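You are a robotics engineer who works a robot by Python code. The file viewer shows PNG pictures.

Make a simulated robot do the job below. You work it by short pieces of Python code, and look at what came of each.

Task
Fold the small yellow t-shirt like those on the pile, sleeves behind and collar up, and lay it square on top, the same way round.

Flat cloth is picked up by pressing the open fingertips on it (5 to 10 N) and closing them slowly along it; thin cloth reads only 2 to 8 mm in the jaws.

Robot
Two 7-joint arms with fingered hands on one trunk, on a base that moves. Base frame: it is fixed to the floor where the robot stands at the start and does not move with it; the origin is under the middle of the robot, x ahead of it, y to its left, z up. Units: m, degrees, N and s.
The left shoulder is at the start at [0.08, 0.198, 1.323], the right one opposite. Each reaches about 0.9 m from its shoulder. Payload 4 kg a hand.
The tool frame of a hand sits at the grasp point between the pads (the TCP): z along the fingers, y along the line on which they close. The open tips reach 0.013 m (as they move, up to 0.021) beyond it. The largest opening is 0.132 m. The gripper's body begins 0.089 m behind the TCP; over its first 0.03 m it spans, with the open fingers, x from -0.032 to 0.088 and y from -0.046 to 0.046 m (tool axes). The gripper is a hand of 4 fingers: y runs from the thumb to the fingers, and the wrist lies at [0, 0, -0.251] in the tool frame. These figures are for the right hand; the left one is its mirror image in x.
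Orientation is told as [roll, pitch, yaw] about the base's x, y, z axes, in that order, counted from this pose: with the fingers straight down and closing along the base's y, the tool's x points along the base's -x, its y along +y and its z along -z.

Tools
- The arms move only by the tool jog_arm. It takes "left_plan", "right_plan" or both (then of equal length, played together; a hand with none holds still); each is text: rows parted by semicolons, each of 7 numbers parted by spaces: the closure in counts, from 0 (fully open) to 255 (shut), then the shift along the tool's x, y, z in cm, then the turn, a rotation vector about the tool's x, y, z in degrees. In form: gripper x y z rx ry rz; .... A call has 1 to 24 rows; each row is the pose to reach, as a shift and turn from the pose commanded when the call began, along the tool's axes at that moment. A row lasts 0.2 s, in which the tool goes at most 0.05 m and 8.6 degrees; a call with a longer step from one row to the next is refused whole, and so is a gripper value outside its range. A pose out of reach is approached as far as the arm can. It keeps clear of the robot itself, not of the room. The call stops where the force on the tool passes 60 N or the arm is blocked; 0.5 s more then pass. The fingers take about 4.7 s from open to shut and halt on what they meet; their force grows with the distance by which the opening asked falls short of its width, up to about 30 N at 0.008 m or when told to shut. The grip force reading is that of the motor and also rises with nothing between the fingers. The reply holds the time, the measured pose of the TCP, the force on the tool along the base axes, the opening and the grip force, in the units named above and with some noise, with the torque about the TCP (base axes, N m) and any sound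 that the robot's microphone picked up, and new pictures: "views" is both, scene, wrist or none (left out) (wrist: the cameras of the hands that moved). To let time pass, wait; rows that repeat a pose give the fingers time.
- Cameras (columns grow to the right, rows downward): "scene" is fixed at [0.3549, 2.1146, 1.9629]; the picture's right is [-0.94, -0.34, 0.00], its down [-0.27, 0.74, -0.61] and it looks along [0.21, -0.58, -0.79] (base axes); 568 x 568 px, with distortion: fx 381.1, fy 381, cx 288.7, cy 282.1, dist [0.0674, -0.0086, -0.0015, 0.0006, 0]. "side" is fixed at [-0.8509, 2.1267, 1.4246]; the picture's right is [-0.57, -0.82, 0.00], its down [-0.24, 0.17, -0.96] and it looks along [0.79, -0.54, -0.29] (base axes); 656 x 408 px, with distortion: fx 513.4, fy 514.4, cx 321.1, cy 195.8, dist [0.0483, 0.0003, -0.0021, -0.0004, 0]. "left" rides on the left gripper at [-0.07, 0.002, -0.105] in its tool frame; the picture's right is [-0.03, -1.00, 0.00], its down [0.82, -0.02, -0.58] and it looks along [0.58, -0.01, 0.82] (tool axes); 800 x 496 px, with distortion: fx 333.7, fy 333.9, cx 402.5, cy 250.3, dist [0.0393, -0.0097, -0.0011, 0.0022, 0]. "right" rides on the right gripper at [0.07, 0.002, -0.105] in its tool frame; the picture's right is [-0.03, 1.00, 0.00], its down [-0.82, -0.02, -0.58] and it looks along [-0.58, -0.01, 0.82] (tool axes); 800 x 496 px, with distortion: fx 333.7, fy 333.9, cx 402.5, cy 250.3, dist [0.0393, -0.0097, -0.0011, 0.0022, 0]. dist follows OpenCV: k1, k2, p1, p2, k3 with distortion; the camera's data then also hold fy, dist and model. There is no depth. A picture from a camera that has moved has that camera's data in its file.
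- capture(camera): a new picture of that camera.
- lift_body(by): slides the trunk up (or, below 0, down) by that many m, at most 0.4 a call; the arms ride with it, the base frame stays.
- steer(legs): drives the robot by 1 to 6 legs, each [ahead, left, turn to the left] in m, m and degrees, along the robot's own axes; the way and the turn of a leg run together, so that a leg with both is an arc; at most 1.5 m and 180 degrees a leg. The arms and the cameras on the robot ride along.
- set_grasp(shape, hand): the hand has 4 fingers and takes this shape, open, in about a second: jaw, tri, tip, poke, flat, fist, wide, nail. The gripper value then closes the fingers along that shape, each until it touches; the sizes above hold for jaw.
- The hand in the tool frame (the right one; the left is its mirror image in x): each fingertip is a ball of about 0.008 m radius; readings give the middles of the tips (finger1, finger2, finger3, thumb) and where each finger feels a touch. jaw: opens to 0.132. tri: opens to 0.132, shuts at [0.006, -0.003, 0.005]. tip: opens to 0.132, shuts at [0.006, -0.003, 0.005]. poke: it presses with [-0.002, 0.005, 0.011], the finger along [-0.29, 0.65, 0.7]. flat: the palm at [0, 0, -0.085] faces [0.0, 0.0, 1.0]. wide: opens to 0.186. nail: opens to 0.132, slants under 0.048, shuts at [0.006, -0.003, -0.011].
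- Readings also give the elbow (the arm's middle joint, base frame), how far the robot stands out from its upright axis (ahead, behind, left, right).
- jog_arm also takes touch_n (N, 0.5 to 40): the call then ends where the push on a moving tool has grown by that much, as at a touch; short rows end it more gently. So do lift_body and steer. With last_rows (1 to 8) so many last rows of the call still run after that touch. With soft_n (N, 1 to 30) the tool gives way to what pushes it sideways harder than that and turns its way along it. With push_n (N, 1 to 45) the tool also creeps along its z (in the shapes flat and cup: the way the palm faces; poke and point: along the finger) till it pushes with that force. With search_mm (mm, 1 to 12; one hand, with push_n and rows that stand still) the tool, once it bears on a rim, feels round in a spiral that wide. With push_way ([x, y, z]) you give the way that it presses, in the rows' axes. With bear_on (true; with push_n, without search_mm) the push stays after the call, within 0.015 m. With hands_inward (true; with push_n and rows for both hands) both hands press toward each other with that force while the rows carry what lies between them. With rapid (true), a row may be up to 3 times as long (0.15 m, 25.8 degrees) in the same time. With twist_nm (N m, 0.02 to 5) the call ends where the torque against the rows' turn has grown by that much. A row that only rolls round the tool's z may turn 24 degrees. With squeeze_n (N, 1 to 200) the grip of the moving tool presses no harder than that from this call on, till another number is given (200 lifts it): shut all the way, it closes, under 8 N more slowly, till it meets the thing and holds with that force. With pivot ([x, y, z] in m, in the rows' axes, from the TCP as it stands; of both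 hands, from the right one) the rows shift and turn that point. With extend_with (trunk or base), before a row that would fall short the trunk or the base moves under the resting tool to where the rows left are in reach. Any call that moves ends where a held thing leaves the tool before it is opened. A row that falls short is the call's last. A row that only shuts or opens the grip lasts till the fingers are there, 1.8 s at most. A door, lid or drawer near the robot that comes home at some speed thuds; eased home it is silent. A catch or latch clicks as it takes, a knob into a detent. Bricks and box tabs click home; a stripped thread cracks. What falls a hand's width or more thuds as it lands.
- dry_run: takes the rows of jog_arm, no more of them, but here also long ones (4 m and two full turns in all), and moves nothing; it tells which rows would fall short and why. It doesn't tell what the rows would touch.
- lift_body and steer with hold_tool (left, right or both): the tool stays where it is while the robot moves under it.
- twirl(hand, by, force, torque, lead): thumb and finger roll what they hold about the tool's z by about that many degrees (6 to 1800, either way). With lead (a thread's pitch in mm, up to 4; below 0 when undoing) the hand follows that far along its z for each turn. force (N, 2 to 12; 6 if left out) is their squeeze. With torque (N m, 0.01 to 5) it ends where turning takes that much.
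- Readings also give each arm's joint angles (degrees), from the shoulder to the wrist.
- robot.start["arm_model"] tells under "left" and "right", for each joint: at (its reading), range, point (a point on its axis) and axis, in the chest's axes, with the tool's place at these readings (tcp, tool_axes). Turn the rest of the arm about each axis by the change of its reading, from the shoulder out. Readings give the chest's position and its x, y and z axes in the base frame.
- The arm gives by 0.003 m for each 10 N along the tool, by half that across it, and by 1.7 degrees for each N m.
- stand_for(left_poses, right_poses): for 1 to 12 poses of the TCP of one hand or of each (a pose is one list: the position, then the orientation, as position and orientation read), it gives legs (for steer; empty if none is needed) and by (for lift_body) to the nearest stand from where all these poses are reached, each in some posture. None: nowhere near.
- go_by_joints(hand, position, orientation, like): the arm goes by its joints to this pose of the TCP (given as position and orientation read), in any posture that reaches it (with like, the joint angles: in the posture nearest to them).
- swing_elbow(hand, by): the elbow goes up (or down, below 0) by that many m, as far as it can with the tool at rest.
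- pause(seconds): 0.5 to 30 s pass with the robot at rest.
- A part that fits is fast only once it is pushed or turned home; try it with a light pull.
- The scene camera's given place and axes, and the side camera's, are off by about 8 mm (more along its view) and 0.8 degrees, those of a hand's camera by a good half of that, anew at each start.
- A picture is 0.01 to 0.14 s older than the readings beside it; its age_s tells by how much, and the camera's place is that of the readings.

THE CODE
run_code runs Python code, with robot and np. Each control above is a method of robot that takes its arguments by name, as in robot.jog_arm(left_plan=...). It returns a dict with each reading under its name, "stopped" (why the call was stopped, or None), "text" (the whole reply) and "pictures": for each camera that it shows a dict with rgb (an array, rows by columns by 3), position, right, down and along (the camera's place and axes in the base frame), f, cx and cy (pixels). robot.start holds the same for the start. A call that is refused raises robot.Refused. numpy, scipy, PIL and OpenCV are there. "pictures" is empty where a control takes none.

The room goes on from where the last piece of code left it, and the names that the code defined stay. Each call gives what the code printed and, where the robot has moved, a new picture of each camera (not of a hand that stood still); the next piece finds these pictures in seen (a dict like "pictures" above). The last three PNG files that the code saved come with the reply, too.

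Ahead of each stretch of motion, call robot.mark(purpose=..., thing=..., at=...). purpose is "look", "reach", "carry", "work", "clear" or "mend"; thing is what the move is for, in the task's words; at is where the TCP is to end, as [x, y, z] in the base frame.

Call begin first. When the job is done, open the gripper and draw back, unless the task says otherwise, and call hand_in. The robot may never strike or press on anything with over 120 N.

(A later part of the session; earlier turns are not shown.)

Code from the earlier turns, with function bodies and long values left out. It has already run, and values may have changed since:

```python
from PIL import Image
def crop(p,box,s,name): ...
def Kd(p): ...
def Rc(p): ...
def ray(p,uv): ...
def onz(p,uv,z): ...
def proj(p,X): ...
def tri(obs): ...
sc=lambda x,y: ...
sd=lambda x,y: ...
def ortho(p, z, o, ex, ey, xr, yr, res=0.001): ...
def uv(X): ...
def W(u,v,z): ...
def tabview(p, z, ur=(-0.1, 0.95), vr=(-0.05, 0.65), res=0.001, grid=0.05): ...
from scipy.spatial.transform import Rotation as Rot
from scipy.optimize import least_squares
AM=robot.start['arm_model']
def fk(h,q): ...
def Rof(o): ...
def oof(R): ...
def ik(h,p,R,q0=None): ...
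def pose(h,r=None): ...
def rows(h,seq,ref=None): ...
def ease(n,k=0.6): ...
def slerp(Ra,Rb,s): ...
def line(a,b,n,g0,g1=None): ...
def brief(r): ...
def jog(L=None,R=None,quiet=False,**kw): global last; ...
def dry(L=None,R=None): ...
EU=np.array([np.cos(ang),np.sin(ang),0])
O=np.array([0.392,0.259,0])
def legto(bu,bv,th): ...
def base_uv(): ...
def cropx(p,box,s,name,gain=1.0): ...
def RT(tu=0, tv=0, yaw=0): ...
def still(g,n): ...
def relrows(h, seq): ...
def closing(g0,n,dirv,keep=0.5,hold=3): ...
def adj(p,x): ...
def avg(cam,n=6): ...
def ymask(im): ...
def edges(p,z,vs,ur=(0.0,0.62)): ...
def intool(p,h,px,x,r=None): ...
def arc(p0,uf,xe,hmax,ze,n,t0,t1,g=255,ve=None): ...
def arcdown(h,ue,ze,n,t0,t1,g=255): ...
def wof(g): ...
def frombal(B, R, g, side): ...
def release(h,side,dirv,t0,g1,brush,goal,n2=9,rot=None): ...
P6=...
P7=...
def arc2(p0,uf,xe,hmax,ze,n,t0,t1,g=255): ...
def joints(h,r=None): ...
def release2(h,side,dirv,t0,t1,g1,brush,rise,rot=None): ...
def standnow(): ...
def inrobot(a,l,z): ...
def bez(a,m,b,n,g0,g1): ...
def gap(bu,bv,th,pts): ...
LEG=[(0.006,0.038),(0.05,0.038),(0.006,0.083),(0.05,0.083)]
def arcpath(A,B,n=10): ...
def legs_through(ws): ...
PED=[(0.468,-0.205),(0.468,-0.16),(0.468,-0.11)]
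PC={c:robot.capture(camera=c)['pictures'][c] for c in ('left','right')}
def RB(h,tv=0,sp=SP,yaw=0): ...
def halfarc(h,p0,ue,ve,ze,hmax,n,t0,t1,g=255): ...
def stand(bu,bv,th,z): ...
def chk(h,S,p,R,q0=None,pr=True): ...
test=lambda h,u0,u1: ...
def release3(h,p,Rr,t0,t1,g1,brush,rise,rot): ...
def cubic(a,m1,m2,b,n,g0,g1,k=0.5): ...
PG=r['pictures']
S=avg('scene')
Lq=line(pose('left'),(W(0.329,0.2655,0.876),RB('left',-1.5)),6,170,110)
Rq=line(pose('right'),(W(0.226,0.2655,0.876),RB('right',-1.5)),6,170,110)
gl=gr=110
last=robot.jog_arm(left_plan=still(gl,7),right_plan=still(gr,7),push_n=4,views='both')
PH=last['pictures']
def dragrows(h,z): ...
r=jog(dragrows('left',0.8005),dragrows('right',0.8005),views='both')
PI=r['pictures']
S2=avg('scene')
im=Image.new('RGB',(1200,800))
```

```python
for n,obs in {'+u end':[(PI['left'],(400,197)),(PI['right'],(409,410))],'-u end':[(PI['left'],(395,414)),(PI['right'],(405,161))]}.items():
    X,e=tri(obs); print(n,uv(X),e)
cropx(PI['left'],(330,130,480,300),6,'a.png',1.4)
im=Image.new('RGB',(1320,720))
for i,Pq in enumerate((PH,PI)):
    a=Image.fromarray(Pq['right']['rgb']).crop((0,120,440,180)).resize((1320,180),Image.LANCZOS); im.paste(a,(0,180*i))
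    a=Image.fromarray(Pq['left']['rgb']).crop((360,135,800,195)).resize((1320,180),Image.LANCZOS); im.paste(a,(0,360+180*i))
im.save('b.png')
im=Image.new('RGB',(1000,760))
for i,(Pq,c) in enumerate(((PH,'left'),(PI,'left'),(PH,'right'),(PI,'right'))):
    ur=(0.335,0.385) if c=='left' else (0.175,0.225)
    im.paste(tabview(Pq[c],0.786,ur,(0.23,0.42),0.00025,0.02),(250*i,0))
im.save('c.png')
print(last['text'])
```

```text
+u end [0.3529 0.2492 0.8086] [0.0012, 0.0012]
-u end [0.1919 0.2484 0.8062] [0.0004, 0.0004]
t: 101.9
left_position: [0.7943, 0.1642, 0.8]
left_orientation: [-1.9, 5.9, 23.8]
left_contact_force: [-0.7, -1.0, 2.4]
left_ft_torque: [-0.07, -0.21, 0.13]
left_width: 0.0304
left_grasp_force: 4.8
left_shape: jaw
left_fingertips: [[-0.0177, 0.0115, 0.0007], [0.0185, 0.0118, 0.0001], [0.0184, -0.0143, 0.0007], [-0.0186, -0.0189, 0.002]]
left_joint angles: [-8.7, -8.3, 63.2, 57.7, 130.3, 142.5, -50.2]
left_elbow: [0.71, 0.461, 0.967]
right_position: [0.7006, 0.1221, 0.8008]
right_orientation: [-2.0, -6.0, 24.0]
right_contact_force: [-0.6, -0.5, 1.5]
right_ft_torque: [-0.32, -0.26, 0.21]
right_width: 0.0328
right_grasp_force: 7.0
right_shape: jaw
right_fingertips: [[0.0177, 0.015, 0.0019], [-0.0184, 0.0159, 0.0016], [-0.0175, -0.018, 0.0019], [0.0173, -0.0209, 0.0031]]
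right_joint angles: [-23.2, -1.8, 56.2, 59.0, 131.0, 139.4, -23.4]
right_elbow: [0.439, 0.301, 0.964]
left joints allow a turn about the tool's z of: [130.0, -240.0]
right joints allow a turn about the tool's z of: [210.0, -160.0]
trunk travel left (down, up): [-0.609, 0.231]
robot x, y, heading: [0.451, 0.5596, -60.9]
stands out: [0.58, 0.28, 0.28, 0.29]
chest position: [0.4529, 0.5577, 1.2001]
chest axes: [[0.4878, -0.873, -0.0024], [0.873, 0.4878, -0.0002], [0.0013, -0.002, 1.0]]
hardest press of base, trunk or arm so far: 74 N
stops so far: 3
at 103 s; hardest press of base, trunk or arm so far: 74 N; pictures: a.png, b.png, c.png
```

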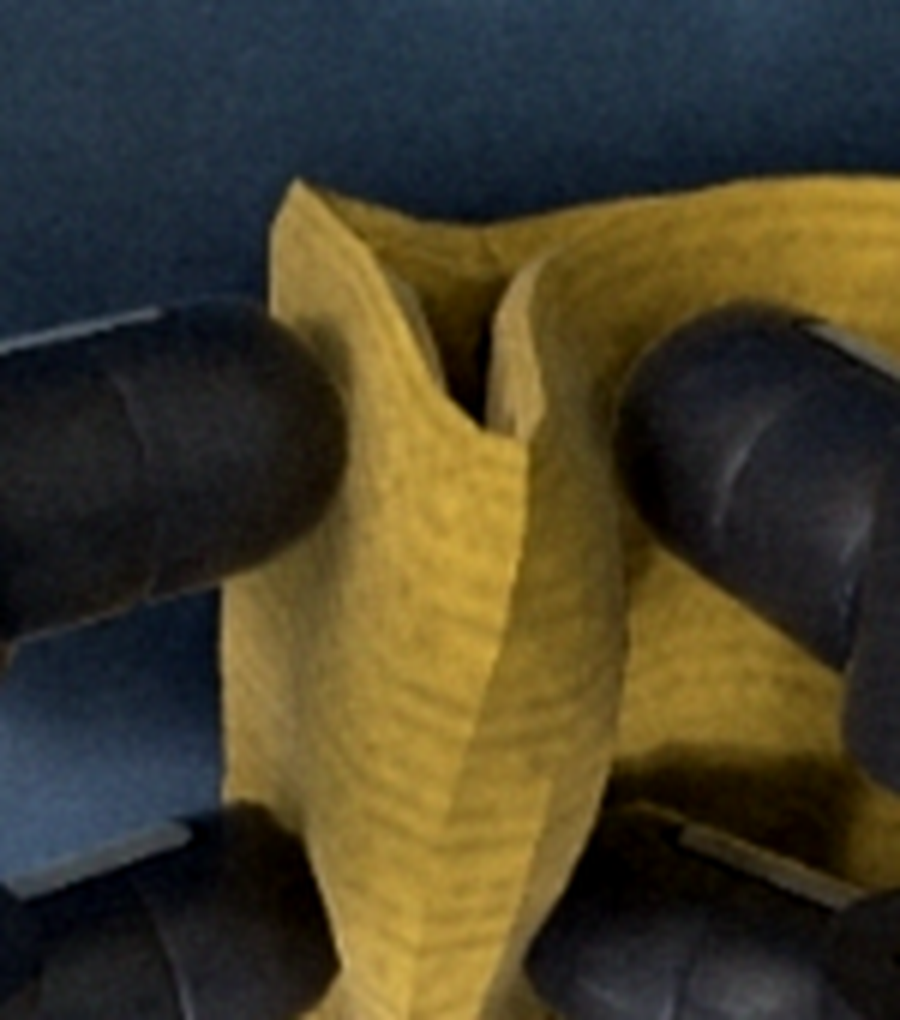

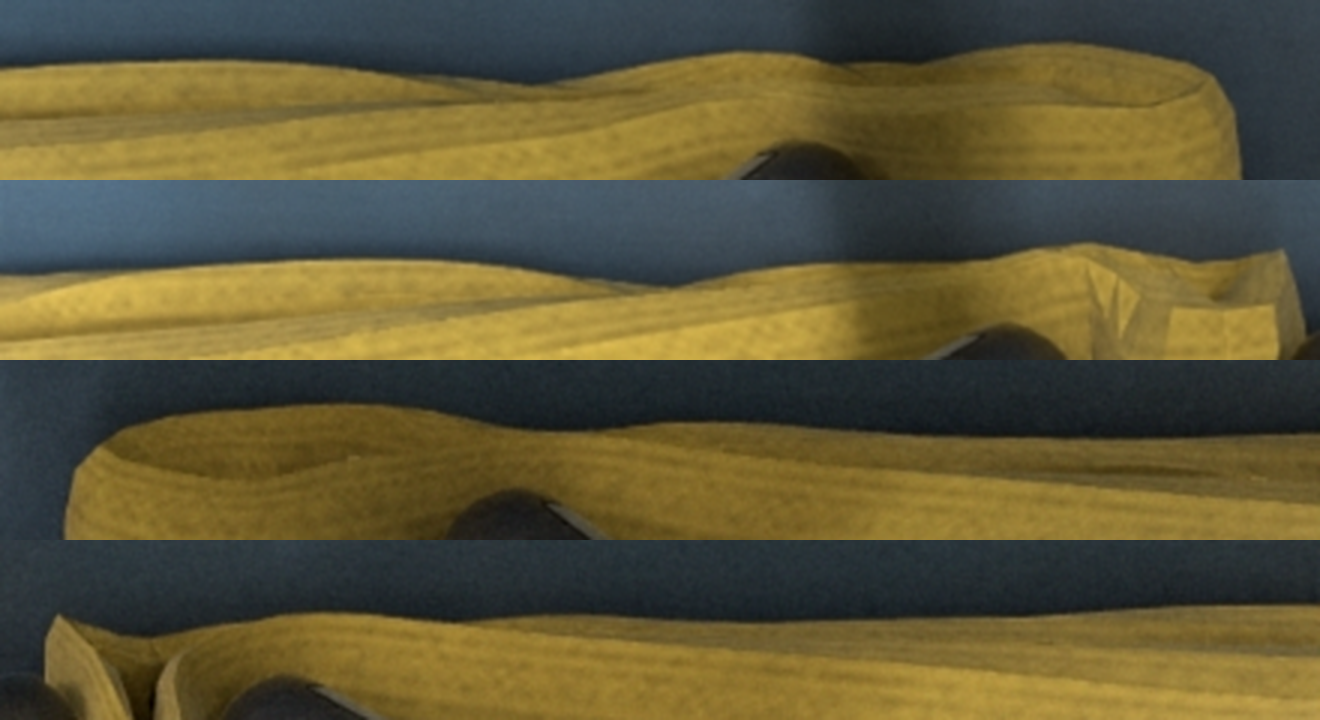

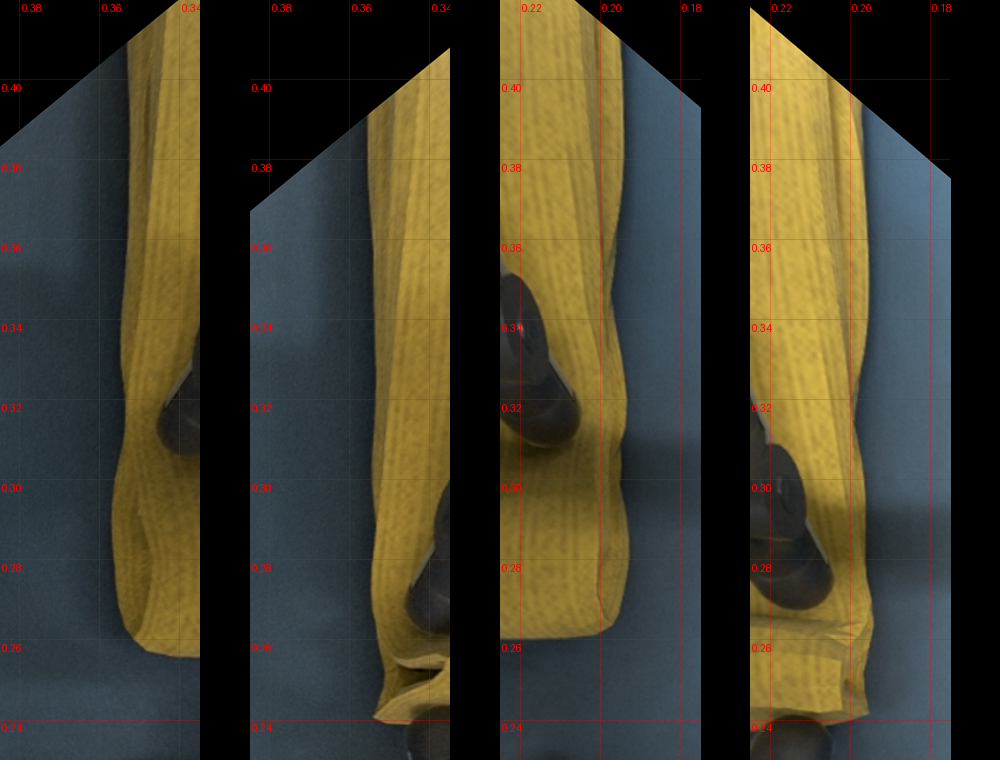

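```python
robot.mark(purpose='reach',thing='small yellow t-shirt (pinch the folded edge)',at=W(0.226,0.25,0.796).tolist())
def shutrows(h):
    return relrows(h,[(170,np.array([0,0,-0.002]),EU*-1.0),(170,np.array([0,0,-0.003]),EU*-1.5),(170,np.array([0,0,-0.003]),EU*-1.5)]+[(g,np.array([0,0,-0.003]),EU*-1.5) for g in (187,204,215,225,235,245,255,255,255,255)])
last=robot.jog_arm(left_plan=shutrows('left'),right_plan=shutrows('right'),push_n=6,views='both'); brief(last); PJ=last['pictures']
print(last['left_fingertips'],last['right_fingertips'])
cropx(PJ['left'],(300,120,520,430),3,'a.png',1.2); cropx(PJ['right'],(300,120,520,430),3,'b.png',1.2)
```

```text
t 107.8 stopped None base [0.451, 0.5597, -60.9] chest [0.4522, 0.5587, 1.2002] out [0.57, 0.28, 0.28, 0.29]
  left uv [0.3287 0.2499 0.8002] o [-3.3, 5.9, 23.6] F [-0.3, -1.2, 6.8] w 0.0134 g 30.0 q [-8.8, -9.2, 62.6, 59.8, 131.3, 140.9, -49.2]
  right uv [0.2262 0.2497 0.7999] o [-3.5, -5.8, 24.3] F [0.0, -0.2, 5.0] w 0.0151 g 29.3 q [-23.7, -2.8, 55.8, 60.7, 131.2, 137.8, -22.3]
[[-0.0172, 0.0097, 0.0034], [0.0177, 0.0098, 0.0027], [0.0183, -0.0098, 0.0032], [-0.0176, -0.0101, 0.0025]] [[0.0187, 0.0088, 0.0024], [-0.0177, 0.0104, 0.003], [-0.0175, -0.0104, 0.0026], [0.0186, -0.0106, 0.0011]]
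at 108 s; hardest press of base, trunk or arm so far: 74 N; pictures: scene, right, left, side, a.png, b.png
```

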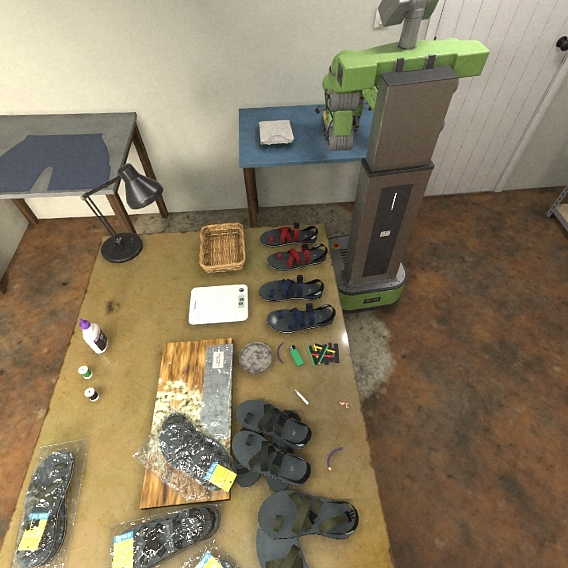

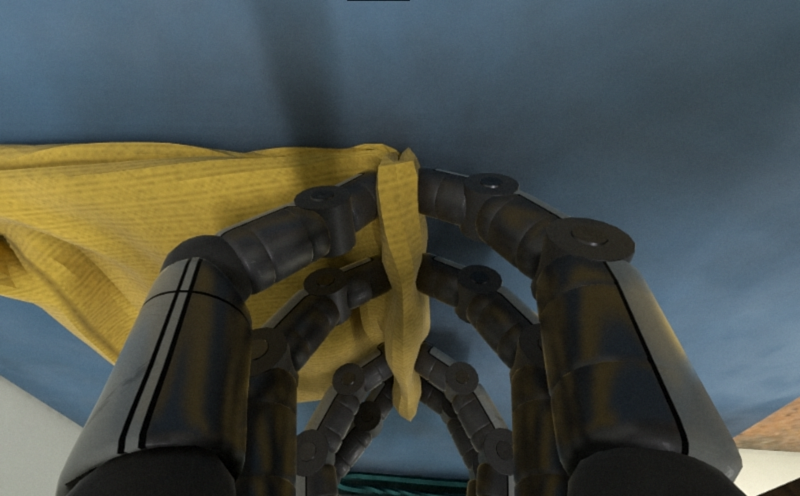

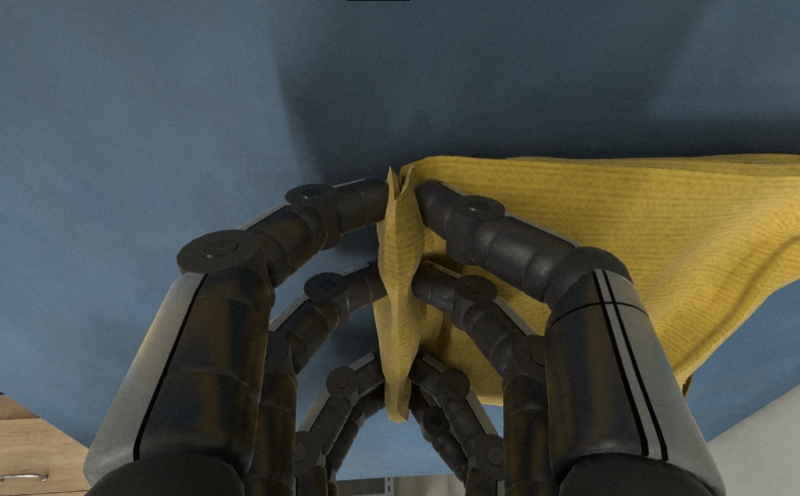

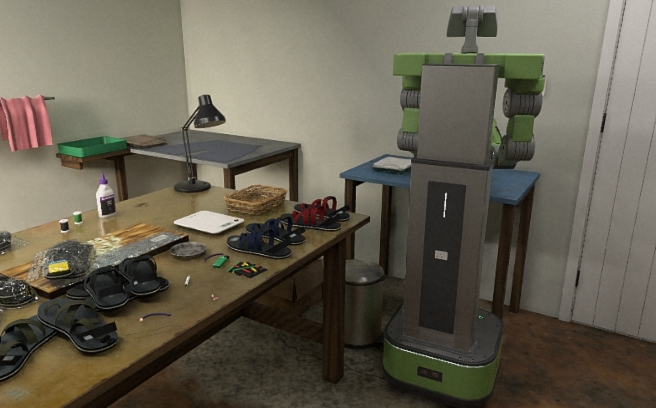

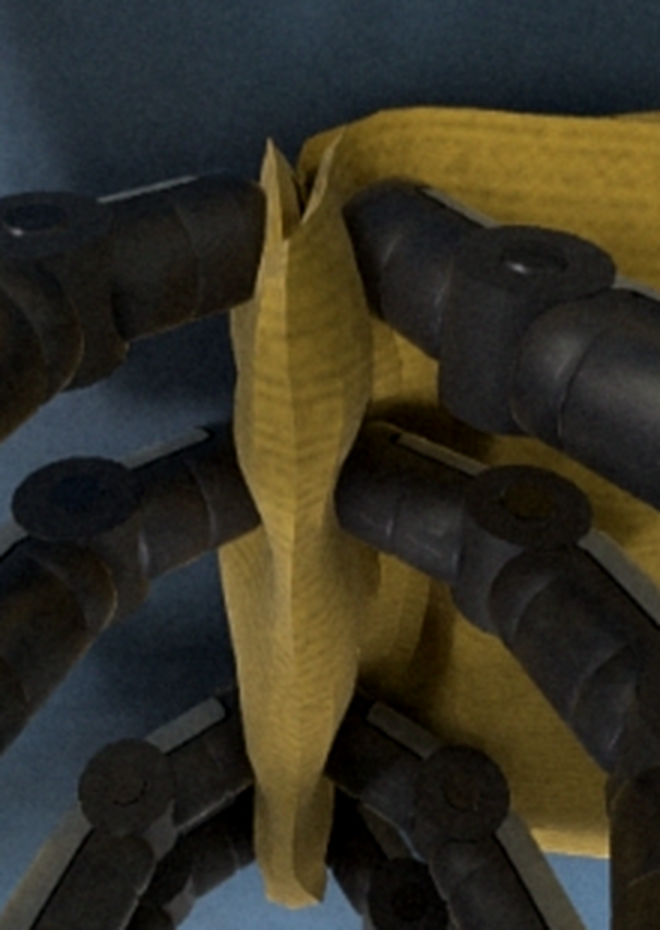

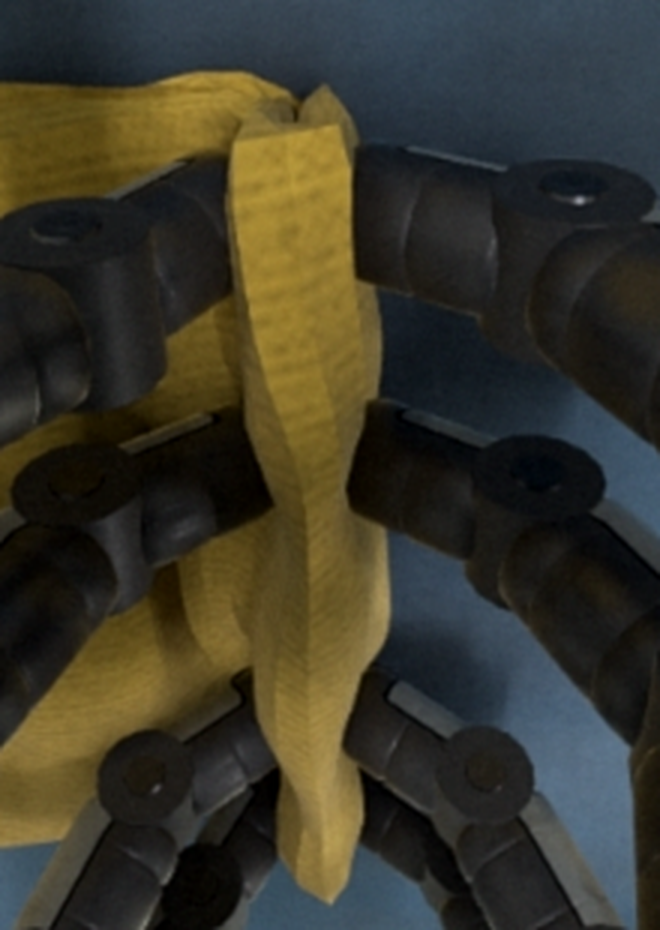

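```python
def segd(a0,a1,b0,b1):
    s=np.linspace(0,1,15); A=a0+s[:,None]*(a1-a0); B=b0+s[:,None]*(b1-b0); return np.linalg.norm(A[:,None]-B[None],axis=2).min()
def armgap(ql,qr):
    o=[]
    for h,q in (('left',ql),('right',qr)):
        a,b,p=fk(h,q); o.append([(p[3],p[4]),(p[4],p[5]),(p[5],a-b[:,2]*0.14)])
    return min(segd(*x,*y) for x in o[0] for y in o[1])
def pair(uc,v,z,spl,spr,tv,yaw=0,half=0.0513):
    e=Rot.from_euler('z',yaw,degrees=True); c=W(uc,v,z); d=e.apply(EU)*half
    return (c+d,e.as_matrix()@RT(spl,tv,-90)),(c-d,e.as_matrix()@RT(-spr,tv,-90))
def evalpath(S,ws,ql=None,qr=None):
    ql=last['left_joint angles'] if ql is None else ql; qr=last['right_joint angles'] if qr is None else qr
    for w in ws:
        (pl,Rl),(pr_,Rr)=pair(*w); c,Rb=S
        ql,el=ik('left',Rb.T@(pl-c),Rb.T@Rl,ql); qr,er=ik('right',Rb.T@(pr_-c),Rb.T@Rr,qr)
        dl=np.linalg.norm(fk('left',ql)[2][5]-fk('left',ql)[2][1]); dr=np.linalg.norm(fk('right',qr)[2][5]-fk('right',qr)[2][1])
        print(np.round(w,3),'err %.2f %.2f'%(el,er),'ext %.3f %.3f'%(dl,dr),'gap %.3f'%armgap(ql,qr),ql.round(0),qr.round(0))
    return ql,qr
print('B1'); ql,qr=evalpath(standnow(),[(0.2775,0.25,0.8,6,6,-3),(0.2775,0.28,0.92,6,6,-3),(0.2775,0.29,1.05,7,7,-6),(0.30,0.29,1.05,8,8,-6,15)])
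for B2 in [(0.152,-0.267,30),(0.157,-0.266,25)]:
    print(B2,gap(*B2,LEG),gap(*B2,PED))
    evalpath(stand(*B2,1.2),[(0.6495,0.085,1.005,11,11,-3),(0.6495,0.16,0.995,10,12,-5),(0.6495,0.21,0.96,9,13,-9),(0.6495,0.265,0.9,7,13,-15),(0.6495,0.32,0.844,4,12,-22),(0.6495,0.355,0.86,3,13,-30)],ql,qr)
```

```text
B1
[ 0.278  0.25   0.8    6.     6.    -3.   ] err 0.00 0.00 ext 0.452 0.469 gap 0.132 [ -9.  -9.  62.  59. 131. 141. -49.] [-23.  -2.  56.  60. 131. 138. -22.]
[ 0.278  0.28   0.92   6.     6.    -3.   ] err 0.00 0.00 ext 0.457 0.471 gap 0.132 [ -8.   1.  84.  35. 119. 156. -61.] [-22.   6.  76.  38. 119. 154. -36.]
[ 0.278  0.29   1.05   7.     7.    -6.   ] err 1.49 0.00 ext 0.478 0.476 gap 0.136 [ -8.  22.  95.   8. 113. 164. -68.] [-21.  21.  93.  12. 110. 163. -45.]
[ 0.3   0.29  1.05  8.    8.   -6.   15.  ] err 2.98 0.00 ext 0.467 0.502 gap 0.136 [ -6.  17.  95.  14. 113. 164. -55.] [-22.  29.  85.  11. 118. 159. -54.]
(0.152, -0.267, 30) (np.float64(0.048), np.float64(0.015)) (np.float64(0.049), np.float64(0.017))
[ 0.65   0.085  1.005 11.    11.    -3.   ] err 0.89 0.00 ext 0.531 0.557 gap 0.130 [  16.   34.   78.    2.  117.  164. -116.] [-42.  42.  49.  32. 122. 146.  14.]
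[ 0.65   0.16   0.995 10.    12.    -5.   ] err 0.00 0.00 ext 0.578 0.576 gap 0.143 [  11.   47.   53.   14.  124.  157. -104.] [-36.  47.  40.  32. 129. 137.  14.]
[ 0.65  0.21  0.96  9.   13.   -9.  ] err 0.00 0.00 ext 0.598 0.585 gap 0.150 [  9.  52.  36.  24. 138. 142. -89.] [-33.  48.  34.  35. 134. 126.  18.]
[  0.65    0.265   0.9     7.     13.    -15.   ] err 0.00 0.00 ext 0.619 0.603 gap 0.151 [  7.  56.  20.  28. 155. 118. -74.] [-30.  49.  24.  35. 139. 108.  25.]
[  0.65    0.32    0.844   4.     12.    -22.   ] err 1.01 0.00 ext 0.632 0.630 gap 0.134 [  4.  67. -12.  43. 164.  99. -64.] [-28.  57.  10.  29. 142.  88.  34.]
[  0.65    0.355   0.86    3.     13.    -30.   ] err 3.28 0.00 ext 0.619 0.630 gap 0.119 [  2.  64. -12.  53. 164.  96. -59.] [-28.  57.   9.  30. 137.  82.  37.]
(0.157, -0.266, 25) (np.float64(0.048), np.float64(0.004)) (np.float64(0.047), np.float64(0.011))
[ 0.65   0.085  1.005 11.    11.    -3.   ] err 1.60 0.00 ext 0.509 0.569 gap 0.127 [  22.   26.   86.    2.  117.  164. -116.] [-46.  46.  46.  30. 125. 142.  16.]
[ 0.65   0.16   0.995 10.    12.    -5.   ] err 0.00 0.00 ext 0.559 0.589 gap 0.141 [  17.   41.   63.   11.  122.  160. -107.] [-40.  52.  37.  29. 132. 133.  17.]
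[ 0.65  0.21  0.96  9.   13.   -9.  ] err 0.00 0.00 ext 0.579 0.598 gap 0.149 [ 15.  44.  46.  24. 135. 146. -93.] [-37.  53.  30.  31. 136. 121.  20.]
[  0.65    0.265   0.9     7.     13.    -15.   ] err 0.00 0.00 ext 0.599 0.616 gap 0.150 [ 12.  47.  31.  30. 152. 123. -76.] [-35.  55.  19.  30. 141. 104.  27.]
[  0.65    0.32    0.844   4.     12.    -22.   ] err 0.00 0.00 ext 0.622 0.644 gap 0.141 [ 10.  56.   6.  39. 164. 102. -66.] [-33.  69.  -1.  22. 144.  80.  38.]
[  0.65    0.355   0.86    3.     13.    -30.   ] err 2.23 0.00 ext 0.609 0.643 gap 0.126 [  8.  61. -12.  59. 164. 100. -62.] [-33.  69.  -2.  24. 139.  75.  41.]
at 108 s; hardest press of base, trunk or arm so far: 74 N; pictures: none, as the robot has not moved
```

```python
from scipy.optimize import minimize
def fit(S,uc,v,z,ql,qr,yaw=0,x0=(6,6,-3,-3),half=0.0513):
    c,Rb=S; e=Rot.from_euler('z',yaw,degrees=True); cc=W(uc,v,z); d=e.apply(EU)*half
    rgl=np.array(AM['left']['range'],float); rgr=np.array(AM['right']['range'],float)
    lo=np.r_[rgl[:,0]+3,rgr[:,0]+3,-5,-5,-45,-45]; hi=np.r_[rgl[:,1]-3,rgr[:,1]-3,25,25,15,15]; lo[1]=lo[8]=-30; lo[2]=lo[9]=0; lo[3]=lo[10]=6
    def f(x):
        r=[]
        for h,q,p,R in (('left',x[:7],cc+d,e.as_matrix()@RT(x[14],x[16],-90)),('right',x[7:14],cc-d,e.as_matrix()@RT(-x[15],x[17],-90))):
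            a,b,pts=fk(h,q); r+=list((a-Rb.T@(p-c))*1000)+list(Rot.from_matrix(b@(Rb.T@R).T).as_rotvec()*300)
            r.append(max(0,np.linalg.norm(pts[5]-pts[1])-0.630)*1000)
        r.append(max(0,0.132-armgap(x[:7],x[7:14]))*1000)
        r+=[(x[14]-6)*0.04,(x[15]-6)*0.04,x[16]*0.025,x[17]*0.025,(x[16]-x[17])*0.03]
        return np.array(r)
    s=least_squares(f,np.clip(np.r_[ql,qr,x0],lo+.1,hi-.1),bounds=(lo,hi),max_nfev=60)
    return s.x,np.linalg.norm(s.fun[:15])
B2=(0.148,-0.272,28)
for s in arcpath((*base_uv()[0],base_uv()[1]),B2,5): print(np.round(s,3),gap(*s,LEG),gap(*s,PED))
for zs in (1.2,1.15):
    x=np.r_[ql,qr,6,6,-3,-3]; print(zs)
    for v,z in [(0.085,1.005),(0.16,0.995),(0.21,0.96),(0.265,0.9),(0.32,0.844),(0.345,0.855)]:
        x,e=fit(stand(*B2,zs),0.6495,v,z,x[:7],x[7:14],0,x[14:]); print(v,z,'e %.2f'%e,x[14:].round(1),x[:7].round(0),x[7:14].round(0))
```

```text
[ 0.176 -0.251  5.1  ] (np.float64(0.054), np.float64(0.046)) (np.float64(0.057), np.float64(0.052))
[ 0.171 -0.256  9.68 ] (np.float64(0.052), np.float64(0.036)) (np.float64(0.053), np.float64(0.042))
[ 0.166 -0.261 14.26 ] (np.float64(0.051), np.float64(0.024)) (np.float64(0.052), np.float64(0.03))
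[ 0.16  -0.265 18.84 ] (np.float64(0.05), np.float64(0.021)) (np.float64(0.051), np.float64(0.025))
[ 0.154 -0.269 23.42 ] (np.float64(0.05), np.float64(0.014)) (np.float64(0.051), np.float64(0.019))
[ 0.148 -0.272 28.   ] (np.float64(0.051), np.float64(0.006)) (np.float64(0.054), np.float64(0.023))
1.2
0.085 1.005 e 0.01 [ -0.3  10.9 -11.1   1.5] [  18.   15.   87.   22.  121.  157. -109.] [-42.  50.  34.  39. 123. 151.  10.]
0.16 0.995 e 0.02 [  2.3  12.  -12.6  -8.5] [  13.   32.   61.   30.  127.  153. -100.] [-39.  52.  30.  40. 125. 137.  13.]
0.21 0.96 e 0.00 [  2.8  11.5 -11.3  -9.9] [ 10.  42.  46.  26. 137. 137. -86.] [-35.  55.  24.  35. 133. 124.  19.]
0.265 0.9 e 0.01 [ 3.6 12.3 -9.1 -9.4] [  7.  64.  22.  11. 152. 111. -70.] [-30.  62.  16.  22. 147. 102.  26.]
0.32 0.844 e 0.03 [ -2.5  17.7 -20.7 -19.6] [  4.  58.   9.  30. 161.  93. -60.] [-28.  56.  16.  22. 150.  80.  34.]
0.345 0.855 e 3.19 [ -5.   19.6 -23.9 -22.9] [  3.  62.   0.  37. 161.  90. -57.] [-27.  56.  15.  23. 151.  77.  35.]
1.15
0.085 1.005 e 0.01 [  3.2  11.3 -14.7  -7. ] [  20.   23.   92.   11.  123.  161. -112.] [-45.  50.  49.  25. 118. 145.  13.]
0.16 0.995 e 0.00 [  3.2  11.7 -14.8 -11.6] [  14.   37.   65.   25.  124.  159. -105.] [-40.  54.  42.  25. 123. 135.  15.]
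0.21 0.96 e 0.00 [  3.2  11.4 -11.5 -10.1] [ 10.  49.  45.  26. 131. 147. -93.] [-35.  59.  34.  22. 133. 124.  19.]
0.265 0.9 e 0.00 [ 3.8 11.7 -8.7 -9.1] [  6.  68.  21.  13. 147. 120. -74.] [-30.  67.  21.  14. 145. 106.  25.]
0.32 0.844 e 0.01 [ -0.2  15.8 -20.  -18.2] [  5.  62.  13.  26. 160. 100. -63.] [-28.  61.  21.  13. 149.  85.  32.]
0.345 0.855 e 0.02 [ -3.   17.5 -24.2 -22. ] [  3.  63.   8.  31. 161.  96. -60.] [-27.  61.  21.  14. 149.  81.  33.]
at 108 s; hardest press of base, trunk or arm so far: 74 N; pictures: none, as the robot has not moved
```

```python
from scipy.interpolate import PchipInterpolator
def pair2(uc,v,z,spl,spr,tvl,tvr,yaw=0,half=0.0513):
    e=Rot.from_euler('z',yaw,degrees=True); c=W(uc,v,z); d=e.apply(EU)*half
    return (c+d,e.as_matrix()@RT(spl,tvl,-90)),(c-d,e.as_matrix()@RT(-spr,tvr,-90))
def through(ws,n,g=255,k=0.6,ts=None):
    ws=np.array(ws,float)
    if ts is None: ts=np.r_[0,np.cumsum(np.linalg.norm(np.diff(ws[:,:3],axis=0),axis=1))]
    ts=np.array(ts,float)/ts[-1]; f=PchipInterpolator(ts,ws); L=[];R=[]
    for s in ease(n,k):
        a,b=pair2(*f(s)); L.append((g,*a)); R.append((g,*b))
    return L,R
x,e=fit(standnow(),0.2775,0.30,1.05,[-8,22,90,8,113,160,-68],[-21,21,90,12,110,160,-45]); print(e,x[14:].round(1),x[:14].round(0))
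Lq,Rq=through([(0.2775,0.25,0.80,6,6,-3.4,-3.4,0),(0.2775,0.275,0.90,6,6,-4,-4,0),(0.2775,0.295,0.98,6,6,-8,-8,0),(0.2775,0.30,1.05,5,7,-14,-14,0)],18)
t=dry(Lq,Rq); print(t.split('\n')[0])
if t.startswith('every'):
    robot.mark(purpose='carry',thing='folded yellow t-shirt (to the pile)',at=W(0.598,0.32,0.844).tolist())
    r=jog(Lq,Rq,views='both'); PK=r['pictures']
    crop(avg('scene',3),(260,50,400,170),6,'a.png')
```

```text
5.605986150449278 [25.   6.8 -3.3 -3.4] [  1.  23.  92.   6. 137. 161. -64. -20.  28.  90.   6. 114. 161. -43.]
every row is in reach
t 113.3 stopped None base [0.451, 0.5597, -60.9] chest [0.4534, 0.5573, 1.2027] out [0.61, 0.28, 0.28, 0.29]
  left uv [0.3292 0.3023 1.0458] o [-13.7, 5.0, 23.6] F [0.4, 0.2, -1.3] w 0.0132 g 30.0 q [-9.3, 8.5, 96.3, 27.0, 112.3, 161.7, -65.4]
  right uv [0.2268 0.3019 1.0459] o [-13.5, -6.6, 24.7] F [1.2, -0.4, -2.0] w 0.0149 g 30.0 q [-22.9, 14.2, 86.4, 32.8, 104.1, 165.1, -47.6]
at 114 s; hardest press of base, trunk or arm so far: 74 N; pictures: scene, right, left, side, a.png
```

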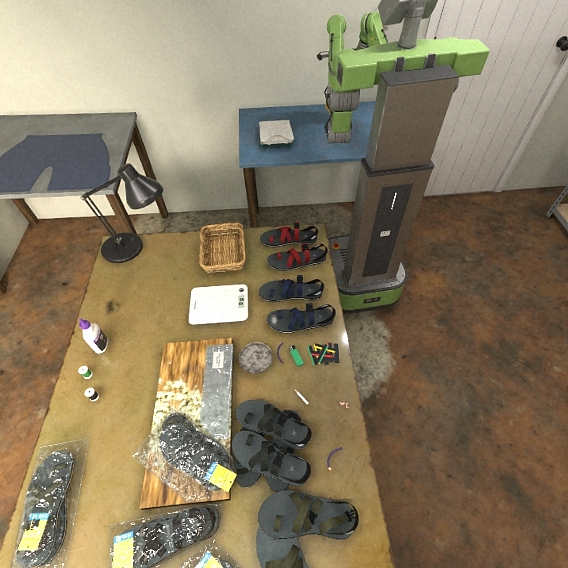

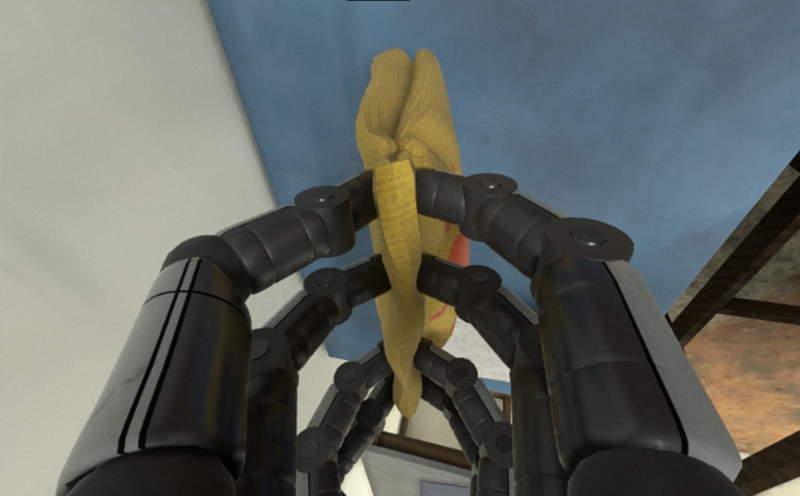

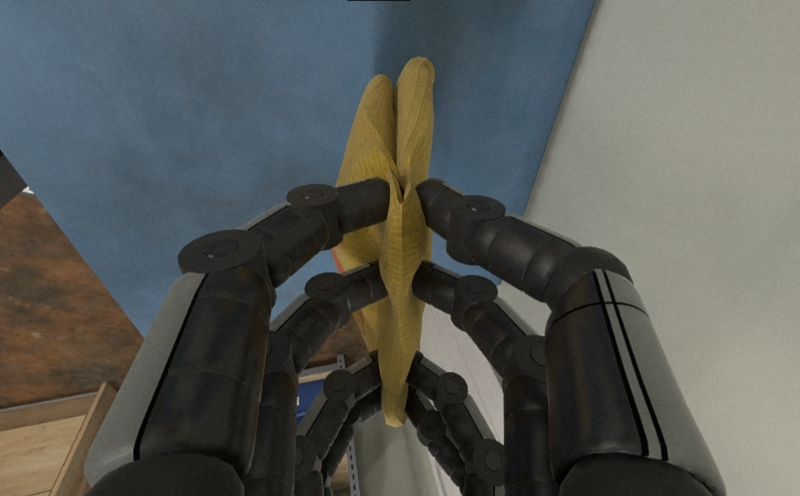

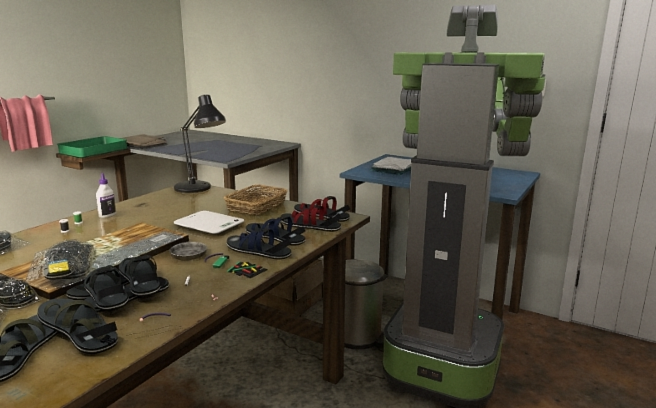

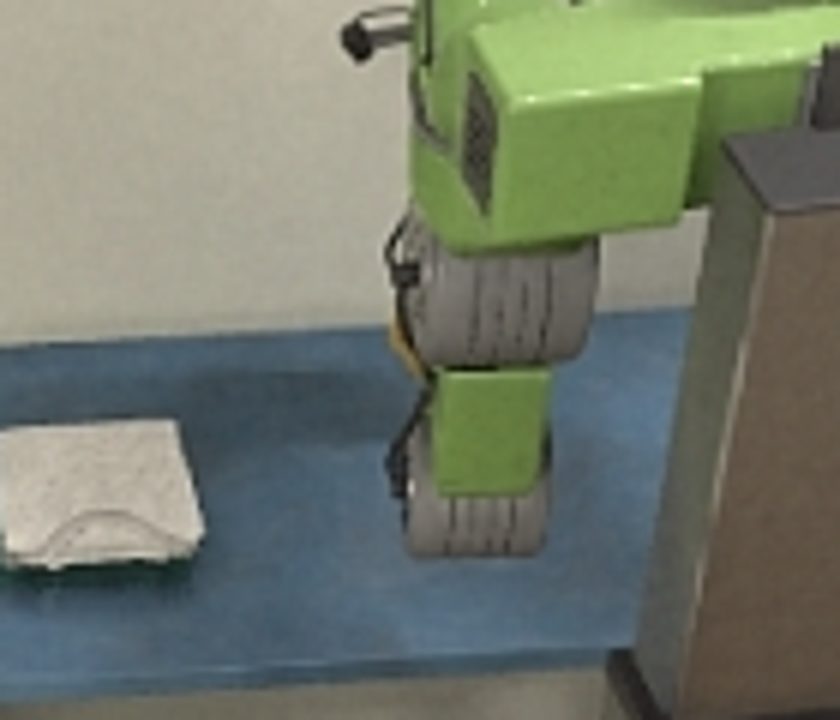

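```python
B2=(0.147,-0.274,28)
last=robot.steer(legs=legs_through([B2])); brief(last); print(base_uv(),gap(*base_uv()[0],base_uv()[1],LEG),gap(*base_uv()[0],base_uv()[1],PED))
PL={c:robot.capture(camera=c)['pictures'][c] for c in ('left','right')}
crop(avg('scene',3),(240,40,400,170),6,'a.png'); crop(avg('side',3),(330,70,490,200),6,'b.png')
```

```text
t 115.8 stopped None base [0.4145, 0.5708, -37.9] chest [0.4179, 0.5682, 1.2027] out [0.61, 0.28, 0.28, 0.29]
  left uv [0.5044 0.1744 1.046 ] o [-13.8, 5.0, 46.5] F [-0.4, -0.1, -0.8] w 0.0132 g 30.0 q [-9.3, 8.4, 96.3, 27.1, 112.3, 161.7, -65.5]
  right uv [0.4097 0.2138 1.046 ] o [-13.7, -7.0, 48.1] F [-0.5, -0.2, -0.7] w 0.0149 g 29.6 q [-22.7, 13.6, 86.5, 33.7, 104.6, 165.0, -47.6]
(array([ 0.1474, -0.2757]), 28.1) (np.float64(0.054), np.float64(0.009)) (np.float64(0.055), np.float64(0.024))
at 117 s; hardest press of base, trunk or arm so far: 74 N; pictures: scene, right, left, side, a.png, b.png
```

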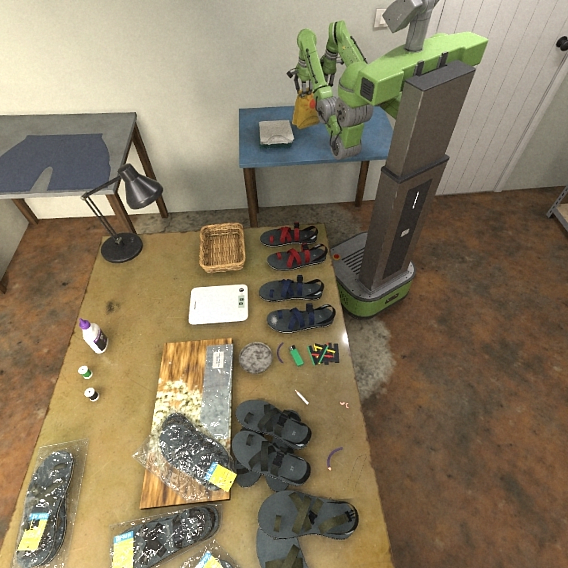

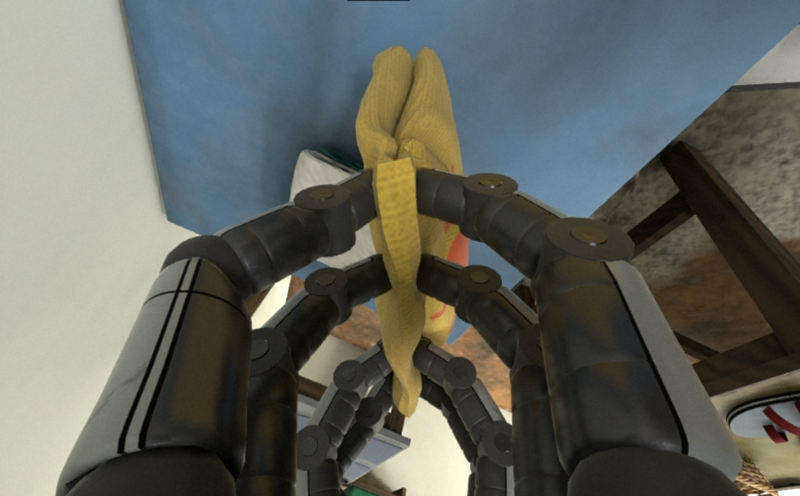

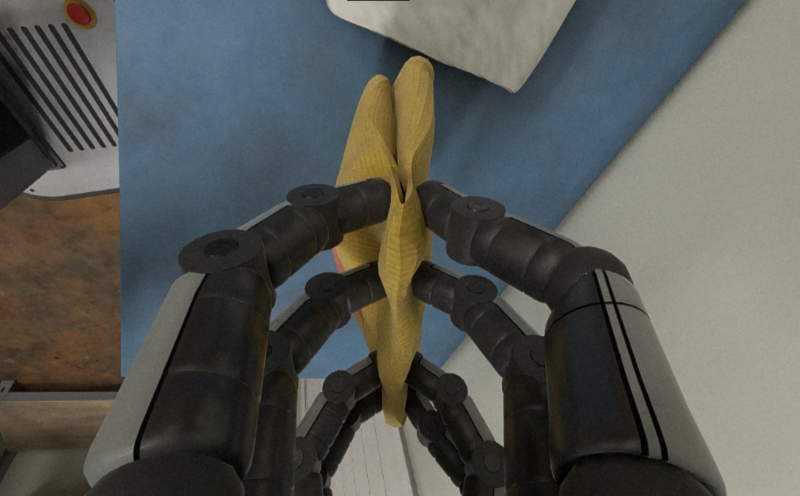

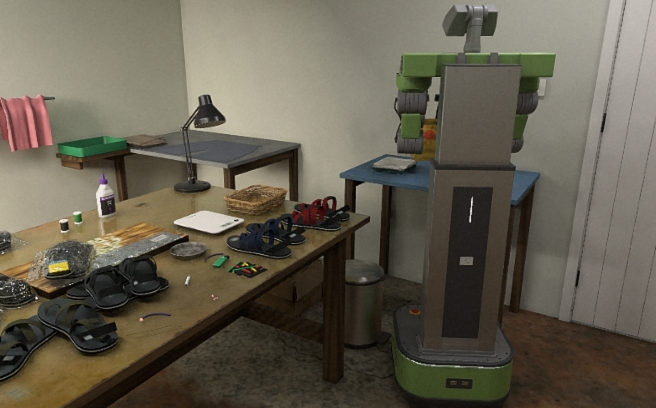

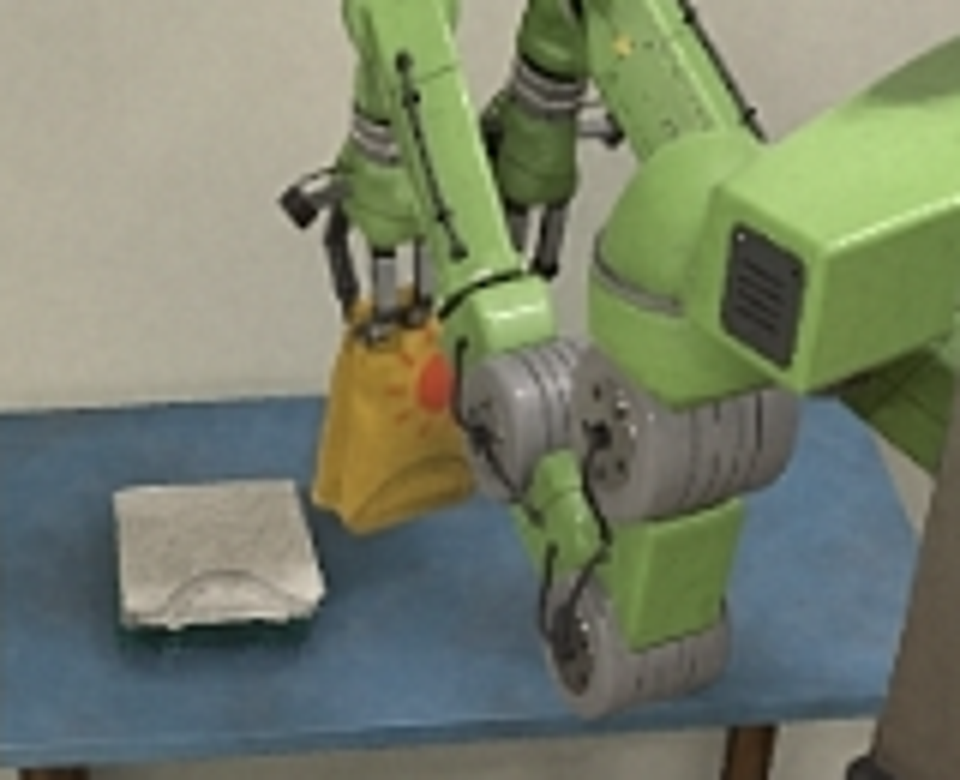

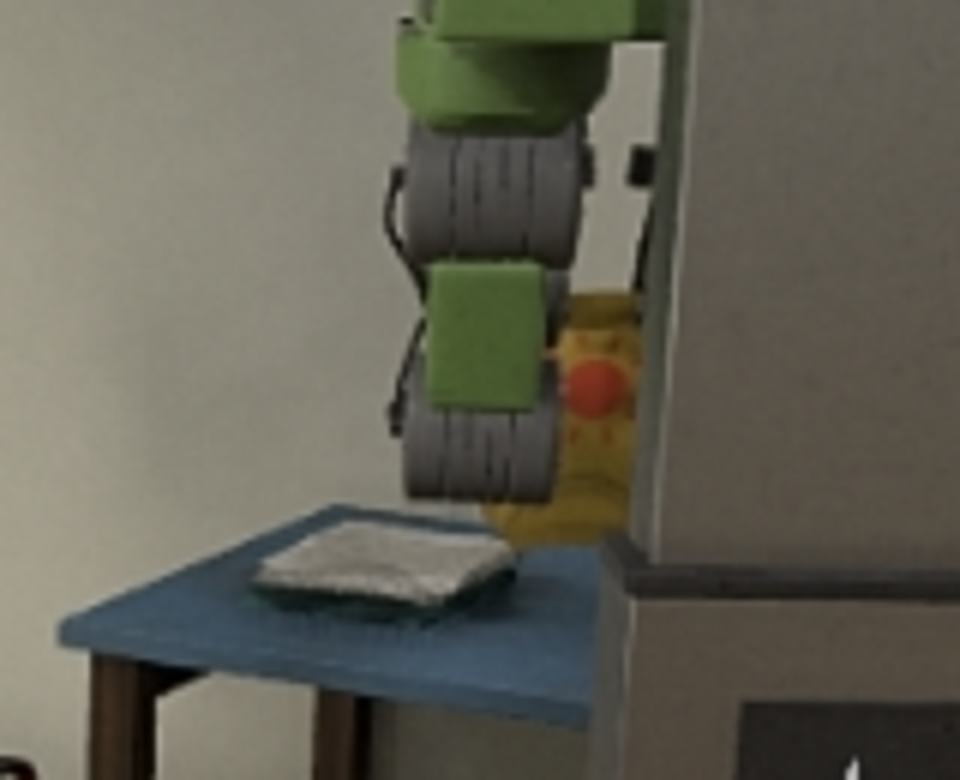

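```python
SL=avg('scene',6); DL=avg('side',6)
s1=lambda x,y:(240+(x+.5)/6-.5,40+(y+.5)/6-.5); s2=lambda x,y:(330+(x+.5)/6-.5,70+(y+.5)/6-.5)
for n,obs in {'hem corner +u':[(SL,s1(315,500)),(DL,s2(483,515)),(PL['left'],(420,58))],'shoulder +u':[(SL,s1(348,528)),(DL,s2(500,538)),(PL['left'],(379,77))]}.items():
    X,e=tri(obs); print(n,uv(X),e)
c=(pose('left')[0]+pose('right')[0])/2; d=pose('left')[0]-pose('right')[0]; nrm=np.cross(d,[0,0,1]); nrm/=np.linalg.norm(nrm)
for p,px in ((DL,s2(540,549)),(DL,s2(600,546)),(SL,s1(365,533)),(SL,s1(430,515))):
    o,v=ray(p,px)
    print([uv(o+v*(((c+nrm*k)-o)@nrm)/(v@nrm)).round(3) for k in (0,-0.02)])
print(uv(c),uv(O+nrm))
x=np.r_[last['left_joint angles'],last['right_joint angles'],5,7,-14,-14]
for u,v,z,yw in [(0.52,0.16,1.046,15),(0.59,0.115,1.046,6),(0.6495,0.085,1.046,0)]:
    x,e=fit(standnow(),u,v,z,x[:7],x[7:14],yw,x[14:]); print(u,v,z,'e %.2f'%e,x[14:].round(1),x[:7].round(0),x[7:14].round(0))
```

```text
hem corner +u [0.5552 0.212  0.8726] [0.0031, 0.0031, 0.0053]
shoulder +u [0.5297 0.1908 0.859 ] [0.0011, 0.0038, 0.0049]
[array([0.494, 0.179, 0.856]), array([0.487, 0.16 , 0.86 ])]
[array([0.449, 0.197, 0.86 ]), array([0.442, 0.178, 0.865])]
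[array([0.518, 0.169, 0.866]), array([0.52 , 0.146, 0.879])]
[array([0.457, 0.194, 0.864]), array([0.46 , 0.171, 0.877])]
[0.457  0.1941 1.046 ] [0.384  0.9233 0.    ]
0.52 0.16 1.046 e 0.01 [  6.6   6.  -20.6 -12.1] [  3.   3.  92.  41. 122. 161. -80.] [-32.  24.  79.  27. 105. 160. -28.]
0.59 0.115 1.046 e 0.01 [  3.2   8.3 -21.6 -12.9] [ 14.   6.  92.  37. 126. 161. -98.] [-42.  35.  64.  31. 105. 155.  -7.]
0.6495 0.085 1.046 e 0.02 [  2.4  10.6 -17.3  -8.6] [  21.   18.   89.   21.  125.  161. -111.] [-46.  51.  39.  38. 109. 154.   6.]
at 118 s; hardest press of base, trunk or arm so far: 74 N; pictures: none, as the robot has not moved
```

```python
yaw0=np.degrees(np.arctan2(d[1],d[0]))-24; print(yaw0,np.linalg.norm(d))
ws=[(*uv(c),5,7,-14,-14,yaw0),(0.52,0.155,1.044,6,7,-19,-15,15),(0.59,0.112,1.04,4,9,-20,-15,6),(0.6495,0.085,1.036,3,11,-17,-13,0)]
Lq,Rq=through(ws,18,k=0.8)
print(uv(Lq[0][1]),uv(pose('left')[0]),oof(Lq[0][2]),last['left_orientation'])
ql,qr=last['left_joint angles'],last['right_joint angles']; cS,Rb=standnow()
def simpath(Lq,Rq,S=None,step=2,ql=None,qr=None):
    cS,Rb=S or standnow(); ql=last['left_joint angles'] if ql is None else ql; qr=last['right_joint angles'] if qr is None else qr
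    for a,b in list(zip(Lq,Rq))[step-1::step]:
        ql,el=ik('left',Rb.T@(a[1]-cS),Rb.T@a[2],ql); qr,er=ik('right',Rb.T@(b[1]-cS),Rb.T@b[2],qr)
        zl=fk('left',ql)[2][:,2]+cS[2]; zr=fk('right',qr)[2][:,2]+cS[2]
        print(uv((a[1]+b[1])/2).round(3),'err %.2f %.2f gap %.3f zmin %.2f'%(el,er,armgap(ql,qr),min(zl.min(),zr.min())),ql.round(0),qr.round(0))
    return ql,qr
simpath(Lq,Rq,step=3)
t=dry(Lq,Rq); print(t.split('\n')[0])
```

```text
22.580172472800015 0.10256948864062841
[0.5077 0.1727 1.0459] [0.5044 0.1744 1.046 ] [-14.3934   5.0619  45.5633] [-13.8, 5.0, 46.5]
[0.473 0.184 1.046] err 0.00 0.00 gap 0.133 zmin 1.04 [ -6.   6.  95.  33. 113. 163. -71.] [-26.  15.  84.  35. 103. 164. -42.]
[0.507 0.163 1.045] err 0.00 0.00 gap 0.134 zmin 1.04 [  0.   2.  95.  37. 119. 161. -77.] [-31.  19.  78.  37. 100. 164. -34.]
[0.551 0.135 1.042] err 0.00 0.00 gap 0.134 zmin 1.04 [  8.   3.  95.  36. 124. 160. -88.] [-38.  26.  69.  39.  97. 163. -24.]
[0.596 0.109 1.04 ] err 0.00 0.00 gap 0.134 zmin 1.04 [ 15.   6.  94.  31. 128. 159. -98.] [-43.  34.  56.  42.  98. 161. -11.]
[0.632 0.092 1.037] err 0.00 0.00 gap 0.129 zmin 1.04 [  19.   13.   91.   24.  128.  158. -105.] [-46.  43.  43.  44. 101. 156.  -1.]
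[0.65  0.085 1.036] err 0.00 0.00 gap 0.123 zmin 1.04 [  21.   17.   89.   20.  128.  157. -109.] [-47.  48.  36.  45. 105. 153.   5.]
every row is in reach
at 118 s; hardest press of base, trunk or arm so far: 74 N; pictures: scene, side
```

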